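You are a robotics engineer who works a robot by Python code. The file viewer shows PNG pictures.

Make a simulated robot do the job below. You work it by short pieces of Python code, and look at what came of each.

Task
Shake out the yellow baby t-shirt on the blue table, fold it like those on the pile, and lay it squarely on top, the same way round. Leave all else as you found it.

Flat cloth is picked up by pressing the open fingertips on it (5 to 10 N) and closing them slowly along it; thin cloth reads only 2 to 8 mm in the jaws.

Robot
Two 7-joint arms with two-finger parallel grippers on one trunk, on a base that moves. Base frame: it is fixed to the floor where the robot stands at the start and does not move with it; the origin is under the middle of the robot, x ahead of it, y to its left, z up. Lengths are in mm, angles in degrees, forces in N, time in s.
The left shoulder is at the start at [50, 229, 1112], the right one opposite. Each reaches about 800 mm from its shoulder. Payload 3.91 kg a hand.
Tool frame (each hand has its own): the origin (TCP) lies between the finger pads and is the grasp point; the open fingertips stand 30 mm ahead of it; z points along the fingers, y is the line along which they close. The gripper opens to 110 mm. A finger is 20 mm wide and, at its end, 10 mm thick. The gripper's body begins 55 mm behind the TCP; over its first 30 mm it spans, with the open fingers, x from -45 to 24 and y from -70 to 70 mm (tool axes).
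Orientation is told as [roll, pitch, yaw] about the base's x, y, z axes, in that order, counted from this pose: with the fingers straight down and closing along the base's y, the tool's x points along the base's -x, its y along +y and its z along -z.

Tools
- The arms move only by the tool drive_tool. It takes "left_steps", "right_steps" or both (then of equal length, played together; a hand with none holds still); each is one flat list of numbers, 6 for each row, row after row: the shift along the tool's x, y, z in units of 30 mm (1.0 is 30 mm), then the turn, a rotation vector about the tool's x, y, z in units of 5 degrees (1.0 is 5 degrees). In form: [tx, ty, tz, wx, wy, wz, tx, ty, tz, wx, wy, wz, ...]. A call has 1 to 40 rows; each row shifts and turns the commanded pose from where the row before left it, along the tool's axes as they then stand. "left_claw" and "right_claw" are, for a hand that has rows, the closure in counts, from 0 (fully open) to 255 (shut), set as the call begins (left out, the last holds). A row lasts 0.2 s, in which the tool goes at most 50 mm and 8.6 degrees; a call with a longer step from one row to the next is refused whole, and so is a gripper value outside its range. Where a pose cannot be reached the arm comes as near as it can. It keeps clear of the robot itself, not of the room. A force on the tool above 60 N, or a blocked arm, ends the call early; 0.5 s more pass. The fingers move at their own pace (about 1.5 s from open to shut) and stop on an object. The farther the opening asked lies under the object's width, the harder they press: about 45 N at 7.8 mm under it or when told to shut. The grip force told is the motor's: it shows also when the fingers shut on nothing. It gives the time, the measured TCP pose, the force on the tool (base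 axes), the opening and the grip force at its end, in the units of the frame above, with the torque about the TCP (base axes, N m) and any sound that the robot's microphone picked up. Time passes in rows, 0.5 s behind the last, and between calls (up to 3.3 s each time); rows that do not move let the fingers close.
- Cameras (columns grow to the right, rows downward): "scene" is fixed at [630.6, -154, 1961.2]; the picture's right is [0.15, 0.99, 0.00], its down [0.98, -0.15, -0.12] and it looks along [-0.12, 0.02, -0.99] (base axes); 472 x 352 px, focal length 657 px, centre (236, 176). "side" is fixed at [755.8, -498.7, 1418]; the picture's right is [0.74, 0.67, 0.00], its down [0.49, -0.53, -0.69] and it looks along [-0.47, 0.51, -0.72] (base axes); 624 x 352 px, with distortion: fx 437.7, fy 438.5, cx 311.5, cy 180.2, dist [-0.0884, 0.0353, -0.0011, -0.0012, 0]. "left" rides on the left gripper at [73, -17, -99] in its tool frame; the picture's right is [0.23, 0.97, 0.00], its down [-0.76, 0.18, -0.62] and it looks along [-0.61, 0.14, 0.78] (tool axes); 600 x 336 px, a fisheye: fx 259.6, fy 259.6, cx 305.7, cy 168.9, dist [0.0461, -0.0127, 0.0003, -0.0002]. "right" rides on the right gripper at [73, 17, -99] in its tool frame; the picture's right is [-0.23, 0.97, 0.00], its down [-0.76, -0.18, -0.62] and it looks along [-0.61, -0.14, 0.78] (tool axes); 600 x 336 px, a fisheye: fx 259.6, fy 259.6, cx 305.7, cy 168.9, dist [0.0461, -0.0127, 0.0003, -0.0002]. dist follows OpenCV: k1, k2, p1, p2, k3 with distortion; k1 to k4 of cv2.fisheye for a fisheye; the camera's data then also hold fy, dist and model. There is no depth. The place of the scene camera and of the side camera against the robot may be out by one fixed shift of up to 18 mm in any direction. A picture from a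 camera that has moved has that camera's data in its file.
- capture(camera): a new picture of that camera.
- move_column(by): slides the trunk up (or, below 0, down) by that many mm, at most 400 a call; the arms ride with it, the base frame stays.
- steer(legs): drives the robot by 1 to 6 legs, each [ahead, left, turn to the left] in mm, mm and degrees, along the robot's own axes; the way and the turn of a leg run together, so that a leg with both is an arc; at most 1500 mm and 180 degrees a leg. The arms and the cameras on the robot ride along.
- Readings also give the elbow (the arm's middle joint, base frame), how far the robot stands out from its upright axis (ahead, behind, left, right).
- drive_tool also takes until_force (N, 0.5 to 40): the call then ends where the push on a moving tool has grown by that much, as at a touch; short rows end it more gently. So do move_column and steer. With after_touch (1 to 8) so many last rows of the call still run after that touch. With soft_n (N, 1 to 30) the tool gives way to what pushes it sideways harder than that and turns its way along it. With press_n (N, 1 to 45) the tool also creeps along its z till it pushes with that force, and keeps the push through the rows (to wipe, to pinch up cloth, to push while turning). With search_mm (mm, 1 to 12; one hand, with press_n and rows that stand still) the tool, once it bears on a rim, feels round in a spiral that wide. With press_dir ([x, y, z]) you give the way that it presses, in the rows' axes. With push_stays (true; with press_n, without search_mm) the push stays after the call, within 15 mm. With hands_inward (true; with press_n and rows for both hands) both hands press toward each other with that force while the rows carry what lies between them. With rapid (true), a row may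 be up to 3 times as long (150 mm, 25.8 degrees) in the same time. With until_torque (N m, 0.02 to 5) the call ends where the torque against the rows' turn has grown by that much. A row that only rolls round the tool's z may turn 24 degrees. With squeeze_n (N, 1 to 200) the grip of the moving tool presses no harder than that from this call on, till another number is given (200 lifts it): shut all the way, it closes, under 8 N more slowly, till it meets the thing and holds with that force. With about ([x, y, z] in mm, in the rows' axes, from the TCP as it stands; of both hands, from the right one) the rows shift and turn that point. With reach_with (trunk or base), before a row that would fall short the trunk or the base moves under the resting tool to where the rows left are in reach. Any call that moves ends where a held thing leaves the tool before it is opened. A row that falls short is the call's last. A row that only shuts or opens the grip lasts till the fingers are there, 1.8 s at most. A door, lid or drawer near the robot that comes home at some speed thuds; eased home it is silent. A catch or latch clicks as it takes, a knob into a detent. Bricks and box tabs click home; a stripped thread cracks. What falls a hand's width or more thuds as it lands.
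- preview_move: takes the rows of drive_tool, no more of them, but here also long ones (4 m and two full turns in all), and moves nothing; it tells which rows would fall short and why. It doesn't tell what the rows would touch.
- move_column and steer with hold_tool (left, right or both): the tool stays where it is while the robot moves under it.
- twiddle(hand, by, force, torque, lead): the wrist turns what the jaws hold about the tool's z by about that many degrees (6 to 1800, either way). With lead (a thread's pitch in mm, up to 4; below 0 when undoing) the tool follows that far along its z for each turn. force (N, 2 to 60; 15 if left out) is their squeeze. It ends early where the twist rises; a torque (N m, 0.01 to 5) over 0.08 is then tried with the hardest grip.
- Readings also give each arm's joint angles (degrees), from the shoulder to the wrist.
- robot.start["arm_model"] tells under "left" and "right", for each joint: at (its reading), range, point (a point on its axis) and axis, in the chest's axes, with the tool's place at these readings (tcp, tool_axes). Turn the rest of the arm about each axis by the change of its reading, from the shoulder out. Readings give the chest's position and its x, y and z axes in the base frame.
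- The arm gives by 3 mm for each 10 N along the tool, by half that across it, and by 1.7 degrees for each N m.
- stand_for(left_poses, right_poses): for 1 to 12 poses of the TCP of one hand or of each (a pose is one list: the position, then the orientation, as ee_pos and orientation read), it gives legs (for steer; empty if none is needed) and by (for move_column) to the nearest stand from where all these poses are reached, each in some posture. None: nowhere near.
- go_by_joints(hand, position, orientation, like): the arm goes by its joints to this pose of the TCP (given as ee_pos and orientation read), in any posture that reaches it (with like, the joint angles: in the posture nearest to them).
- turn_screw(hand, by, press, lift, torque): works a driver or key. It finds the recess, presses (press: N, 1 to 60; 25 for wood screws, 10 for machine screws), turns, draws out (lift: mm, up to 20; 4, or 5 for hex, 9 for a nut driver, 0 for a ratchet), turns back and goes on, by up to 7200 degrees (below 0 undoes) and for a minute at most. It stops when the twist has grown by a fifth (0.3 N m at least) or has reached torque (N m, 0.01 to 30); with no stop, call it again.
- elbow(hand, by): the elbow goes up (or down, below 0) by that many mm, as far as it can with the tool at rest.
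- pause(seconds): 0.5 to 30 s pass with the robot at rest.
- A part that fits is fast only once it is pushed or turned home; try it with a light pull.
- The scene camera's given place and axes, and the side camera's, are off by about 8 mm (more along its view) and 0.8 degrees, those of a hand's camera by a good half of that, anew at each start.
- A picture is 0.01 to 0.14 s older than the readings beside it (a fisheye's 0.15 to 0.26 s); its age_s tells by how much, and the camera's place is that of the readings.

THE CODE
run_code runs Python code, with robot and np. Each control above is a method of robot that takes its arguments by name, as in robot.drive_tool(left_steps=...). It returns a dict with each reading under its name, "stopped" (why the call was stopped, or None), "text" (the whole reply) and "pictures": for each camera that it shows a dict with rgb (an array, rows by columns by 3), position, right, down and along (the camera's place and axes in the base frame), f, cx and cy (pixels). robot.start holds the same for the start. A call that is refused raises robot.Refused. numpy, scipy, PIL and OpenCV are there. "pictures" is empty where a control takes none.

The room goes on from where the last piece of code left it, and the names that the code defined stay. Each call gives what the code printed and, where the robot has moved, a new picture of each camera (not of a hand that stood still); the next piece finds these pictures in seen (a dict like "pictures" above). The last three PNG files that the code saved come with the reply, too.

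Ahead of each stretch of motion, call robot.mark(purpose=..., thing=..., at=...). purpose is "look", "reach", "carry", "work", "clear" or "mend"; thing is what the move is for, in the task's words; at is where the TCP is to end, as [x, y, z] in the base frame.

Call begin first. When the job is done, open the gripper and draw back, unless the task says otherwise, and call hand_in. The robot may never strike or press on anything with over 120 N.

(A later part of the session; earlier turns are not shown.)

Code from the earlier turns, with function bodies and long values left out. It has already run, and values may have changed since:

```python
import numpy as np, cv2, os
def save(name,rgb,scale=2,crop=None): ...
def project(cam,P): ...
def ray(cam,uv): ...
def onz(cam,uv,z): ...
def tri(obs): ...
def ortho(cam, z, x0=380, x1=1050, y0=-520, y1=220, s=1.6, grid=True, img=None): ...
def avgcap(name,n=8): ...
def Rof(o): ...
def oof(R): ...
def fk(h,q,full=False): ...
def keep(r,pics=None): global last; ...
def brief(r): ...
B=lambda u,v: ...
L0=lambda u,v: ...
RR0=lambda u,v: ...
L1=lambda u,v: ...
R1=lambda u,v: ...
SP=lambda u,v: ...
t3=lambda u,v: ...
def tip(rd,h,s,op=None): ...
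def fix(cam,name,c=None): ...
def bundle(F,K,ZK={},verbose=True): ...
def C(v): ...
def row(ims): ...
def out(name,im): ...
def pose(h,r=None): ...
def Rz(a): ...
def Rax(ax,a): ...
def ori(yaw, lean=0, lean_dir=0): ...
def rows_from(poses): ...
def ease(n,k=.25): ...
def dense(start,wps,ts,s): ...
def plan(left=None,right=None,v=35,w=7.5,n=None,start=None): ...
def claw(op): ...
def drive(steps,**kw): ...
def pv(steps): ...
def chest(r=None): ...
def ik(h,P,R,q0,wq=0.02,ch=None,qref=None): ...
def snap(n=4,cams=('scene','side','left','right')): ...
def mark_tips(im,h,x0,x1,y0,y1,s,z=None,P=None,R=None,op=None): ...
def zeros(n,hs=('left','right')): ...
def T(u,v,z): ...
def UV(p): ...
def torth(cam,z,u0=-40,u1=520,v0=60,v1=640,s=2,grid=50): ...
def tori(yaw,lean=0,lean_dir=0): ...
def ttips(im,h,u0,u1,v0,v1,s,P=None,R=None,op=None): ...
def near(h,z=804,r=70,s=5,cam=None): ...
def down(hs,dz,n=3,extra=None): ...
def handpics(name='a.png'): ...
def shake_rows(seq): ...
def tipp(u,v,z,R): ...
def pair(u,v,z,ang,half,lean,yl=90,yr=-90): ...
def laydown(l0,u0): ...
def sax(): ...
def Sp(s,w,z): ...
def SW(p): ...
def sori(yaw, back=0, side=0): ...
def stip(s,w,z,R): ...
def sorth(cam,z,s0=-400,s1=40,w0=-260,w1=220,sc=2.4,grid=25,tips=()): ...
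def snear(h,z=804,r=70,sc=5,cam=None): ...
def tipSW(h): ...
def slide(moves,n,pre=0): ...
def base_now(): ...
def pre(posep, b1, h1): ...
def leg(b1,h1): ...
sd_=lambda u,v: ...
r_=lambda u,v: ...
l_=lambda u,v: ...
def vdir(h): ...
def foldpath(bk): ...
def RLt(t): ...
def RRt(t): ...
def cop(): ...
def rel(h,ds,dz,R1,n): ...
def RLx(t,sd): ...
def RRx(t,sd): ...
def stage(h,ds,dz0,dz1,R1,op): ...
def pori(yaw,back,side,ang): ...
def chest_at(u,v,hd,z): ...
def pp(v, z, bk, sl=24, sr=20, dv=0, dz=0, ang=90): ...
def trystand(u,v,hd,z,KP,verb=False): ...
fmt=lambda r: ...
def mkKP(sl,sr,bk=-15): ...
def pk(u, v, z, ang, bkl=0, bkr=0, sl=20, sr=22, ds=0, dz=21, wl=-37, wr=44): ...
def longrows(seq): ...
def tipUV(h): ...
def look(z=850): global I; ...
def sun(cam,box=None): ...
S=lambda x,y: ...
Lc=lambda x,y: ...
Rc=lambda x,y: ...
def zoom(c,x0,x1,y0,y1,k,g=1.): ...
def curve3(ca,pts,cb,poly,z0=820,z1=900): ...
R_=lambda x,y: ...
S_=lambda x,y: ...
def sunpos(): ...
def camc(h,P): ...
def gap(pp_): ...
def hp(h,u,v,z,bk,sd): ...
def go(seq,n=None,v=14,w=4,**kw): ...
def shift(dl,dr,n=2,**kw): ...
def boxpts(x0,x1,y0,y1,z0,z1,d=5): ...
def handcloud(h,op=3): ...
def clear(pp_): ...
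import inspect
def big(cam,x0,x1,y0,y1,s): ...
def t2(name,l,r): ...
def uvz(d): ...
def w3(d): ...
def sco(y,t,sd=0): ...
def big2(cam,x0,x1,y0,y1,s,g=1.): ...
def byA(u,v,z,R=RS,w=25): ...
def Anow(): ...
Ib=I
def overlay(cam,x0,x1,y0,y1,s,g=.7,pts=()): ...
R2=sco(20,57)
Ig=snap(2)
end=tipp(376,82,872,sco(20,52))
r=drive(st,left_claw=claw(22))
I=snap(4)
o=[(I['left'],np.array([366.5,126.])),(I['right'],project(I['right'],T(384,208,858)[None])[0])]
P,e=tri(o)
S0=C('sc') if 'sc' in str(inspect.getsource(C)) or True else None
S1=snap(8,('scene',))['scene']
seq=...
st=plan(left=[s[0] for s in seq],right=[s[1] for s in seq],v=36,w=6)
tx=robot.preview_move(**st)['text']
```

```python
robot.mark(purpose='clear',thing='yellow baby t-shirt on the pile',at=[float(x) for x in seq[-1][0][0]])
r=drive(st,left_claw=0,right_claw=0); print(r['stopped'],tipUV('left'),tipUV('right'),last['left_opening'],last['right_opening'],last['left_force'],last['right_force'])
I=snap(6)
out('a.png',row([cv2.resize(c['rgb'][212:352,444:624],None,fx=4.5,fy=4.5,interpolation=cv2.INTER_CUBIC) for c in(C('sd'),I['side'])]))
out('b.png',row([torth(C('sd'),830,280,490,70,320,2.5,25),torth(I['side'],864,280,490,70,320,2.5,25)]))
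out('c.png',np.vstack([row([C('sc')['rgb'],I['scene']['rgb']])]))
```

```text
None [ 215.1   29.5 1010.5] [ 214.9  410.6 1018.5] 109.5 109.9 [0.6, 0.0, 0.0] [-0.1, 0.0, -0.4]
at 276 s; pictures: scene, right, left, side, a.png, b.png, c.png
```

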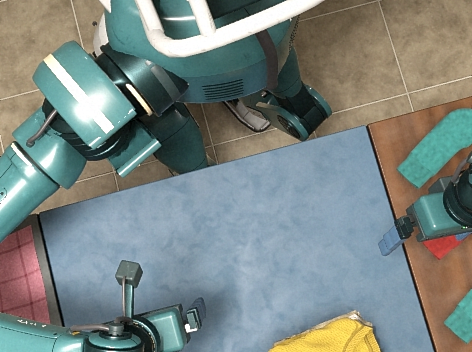

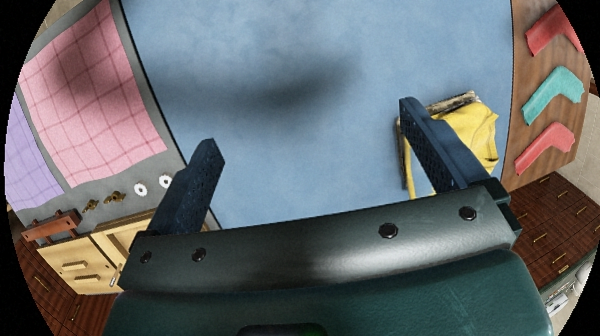

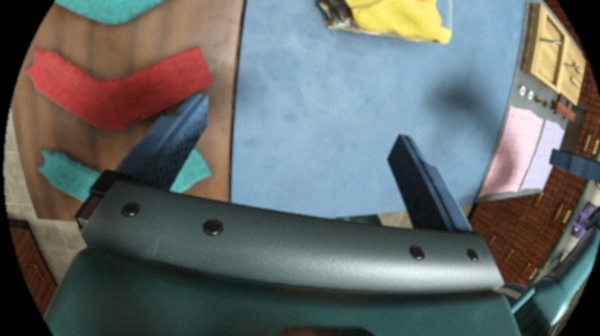

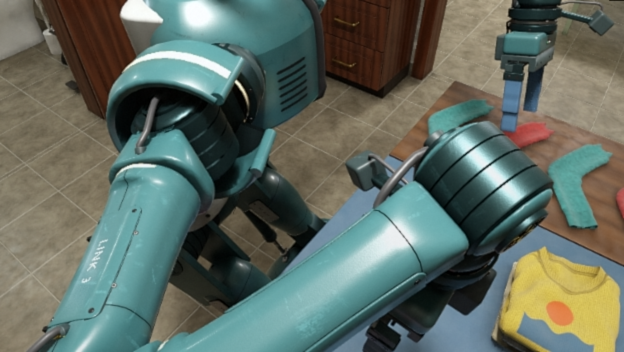

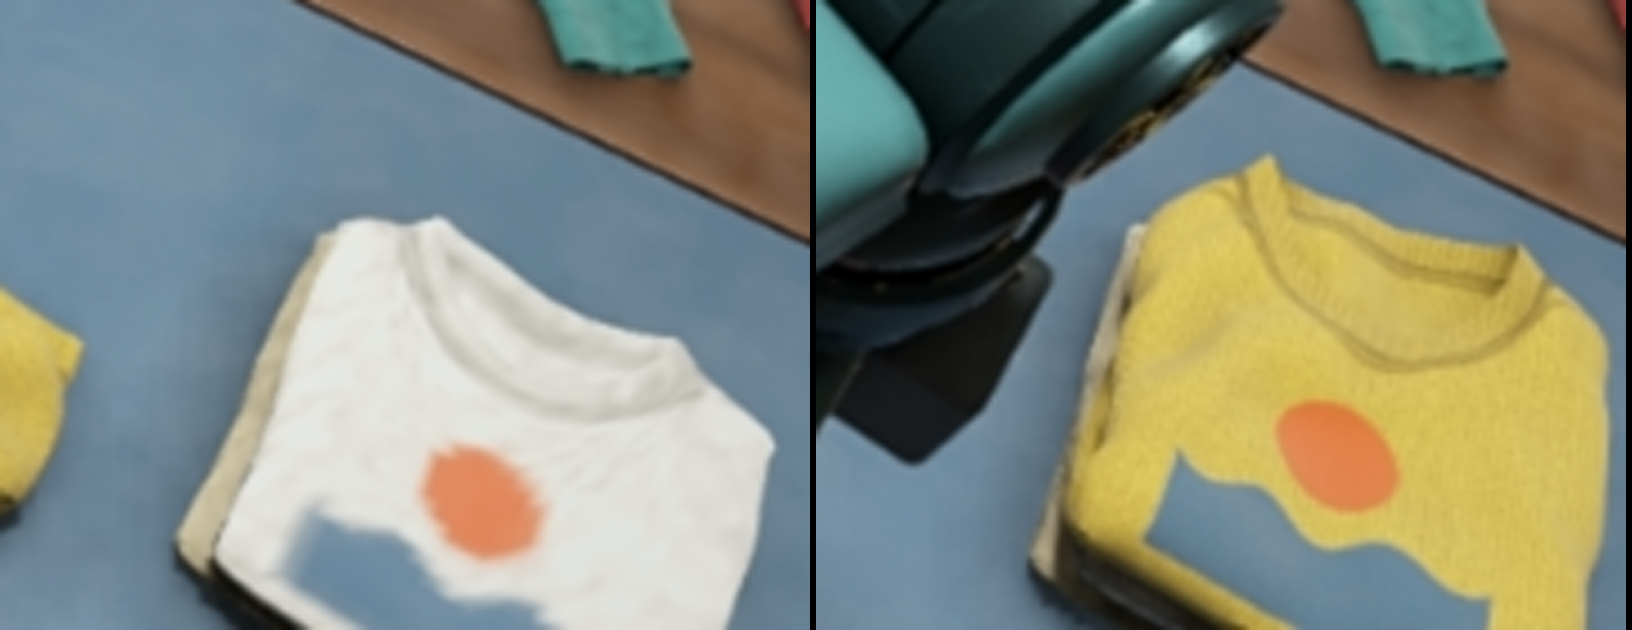

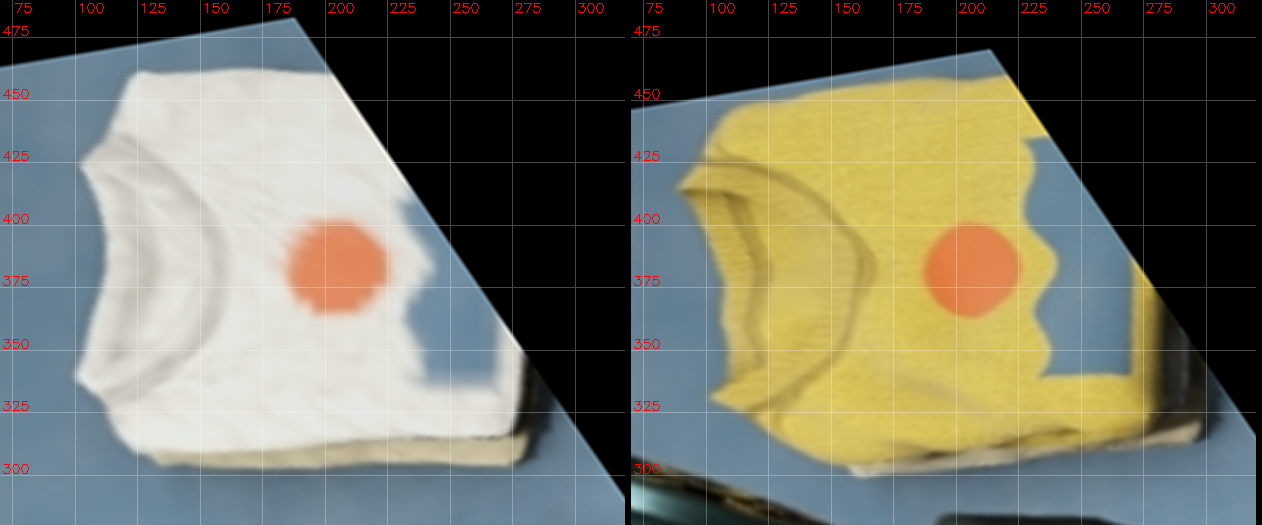

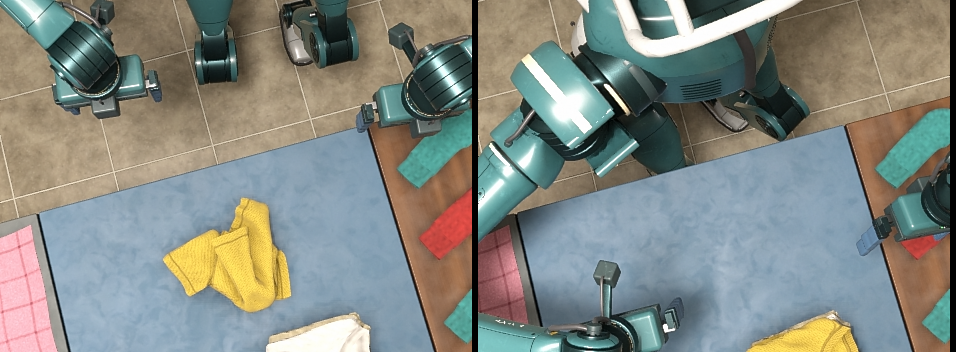

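```python
I=snap(8)
out('a.png',cv2.resize(I['right']['rgb'][75:215,380:520],None,fx=7,fy=7,interpolation=cv2.INTER_CUBIC))
out('b.png',cv2.resize(I['left']['rgb'][0:70,300:470],None,fx=7,fy=7,interpolation=cv2.INTER_CUBIC))
out('c.png',np.vstack([C('sd')['rgb'],I['side']['rgb']]))
```

```text
at 276 s; pictures: a.png, b.png, c.png
```

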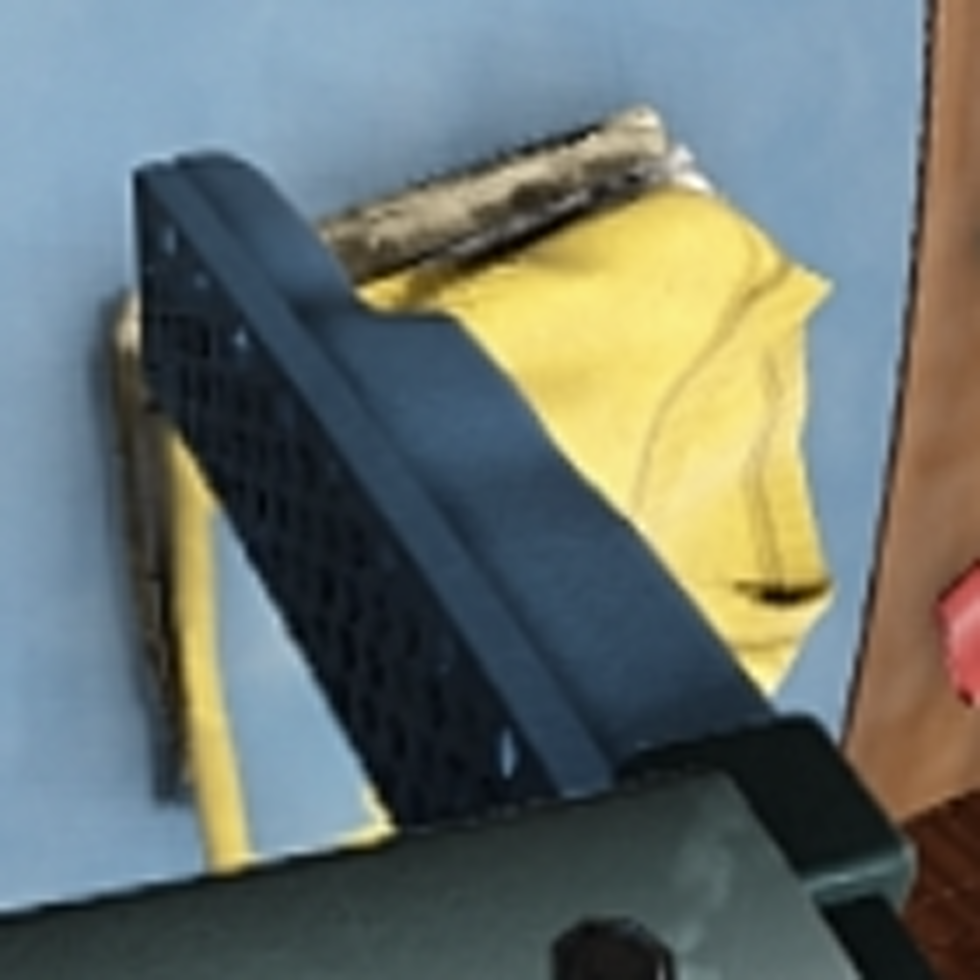

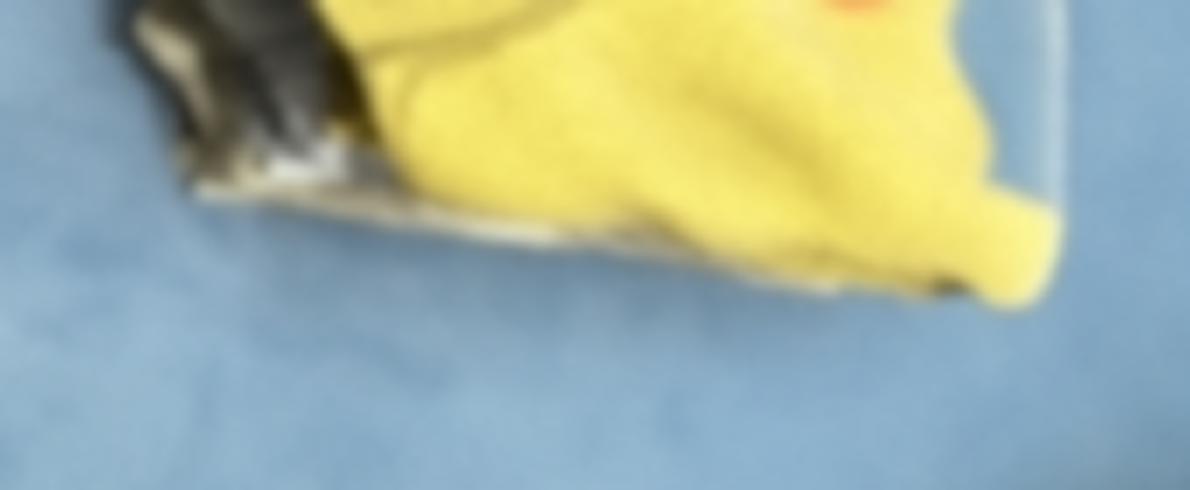

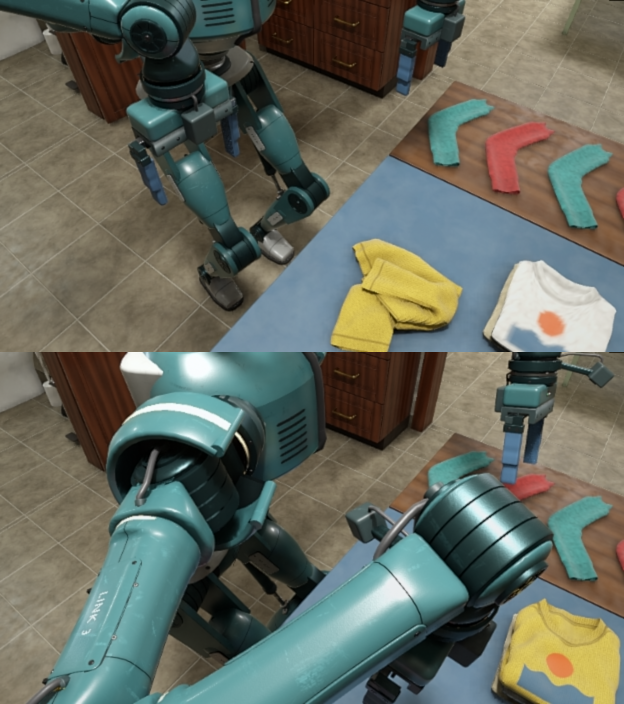

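Request:
hand_in()

```text
Handed in.
```

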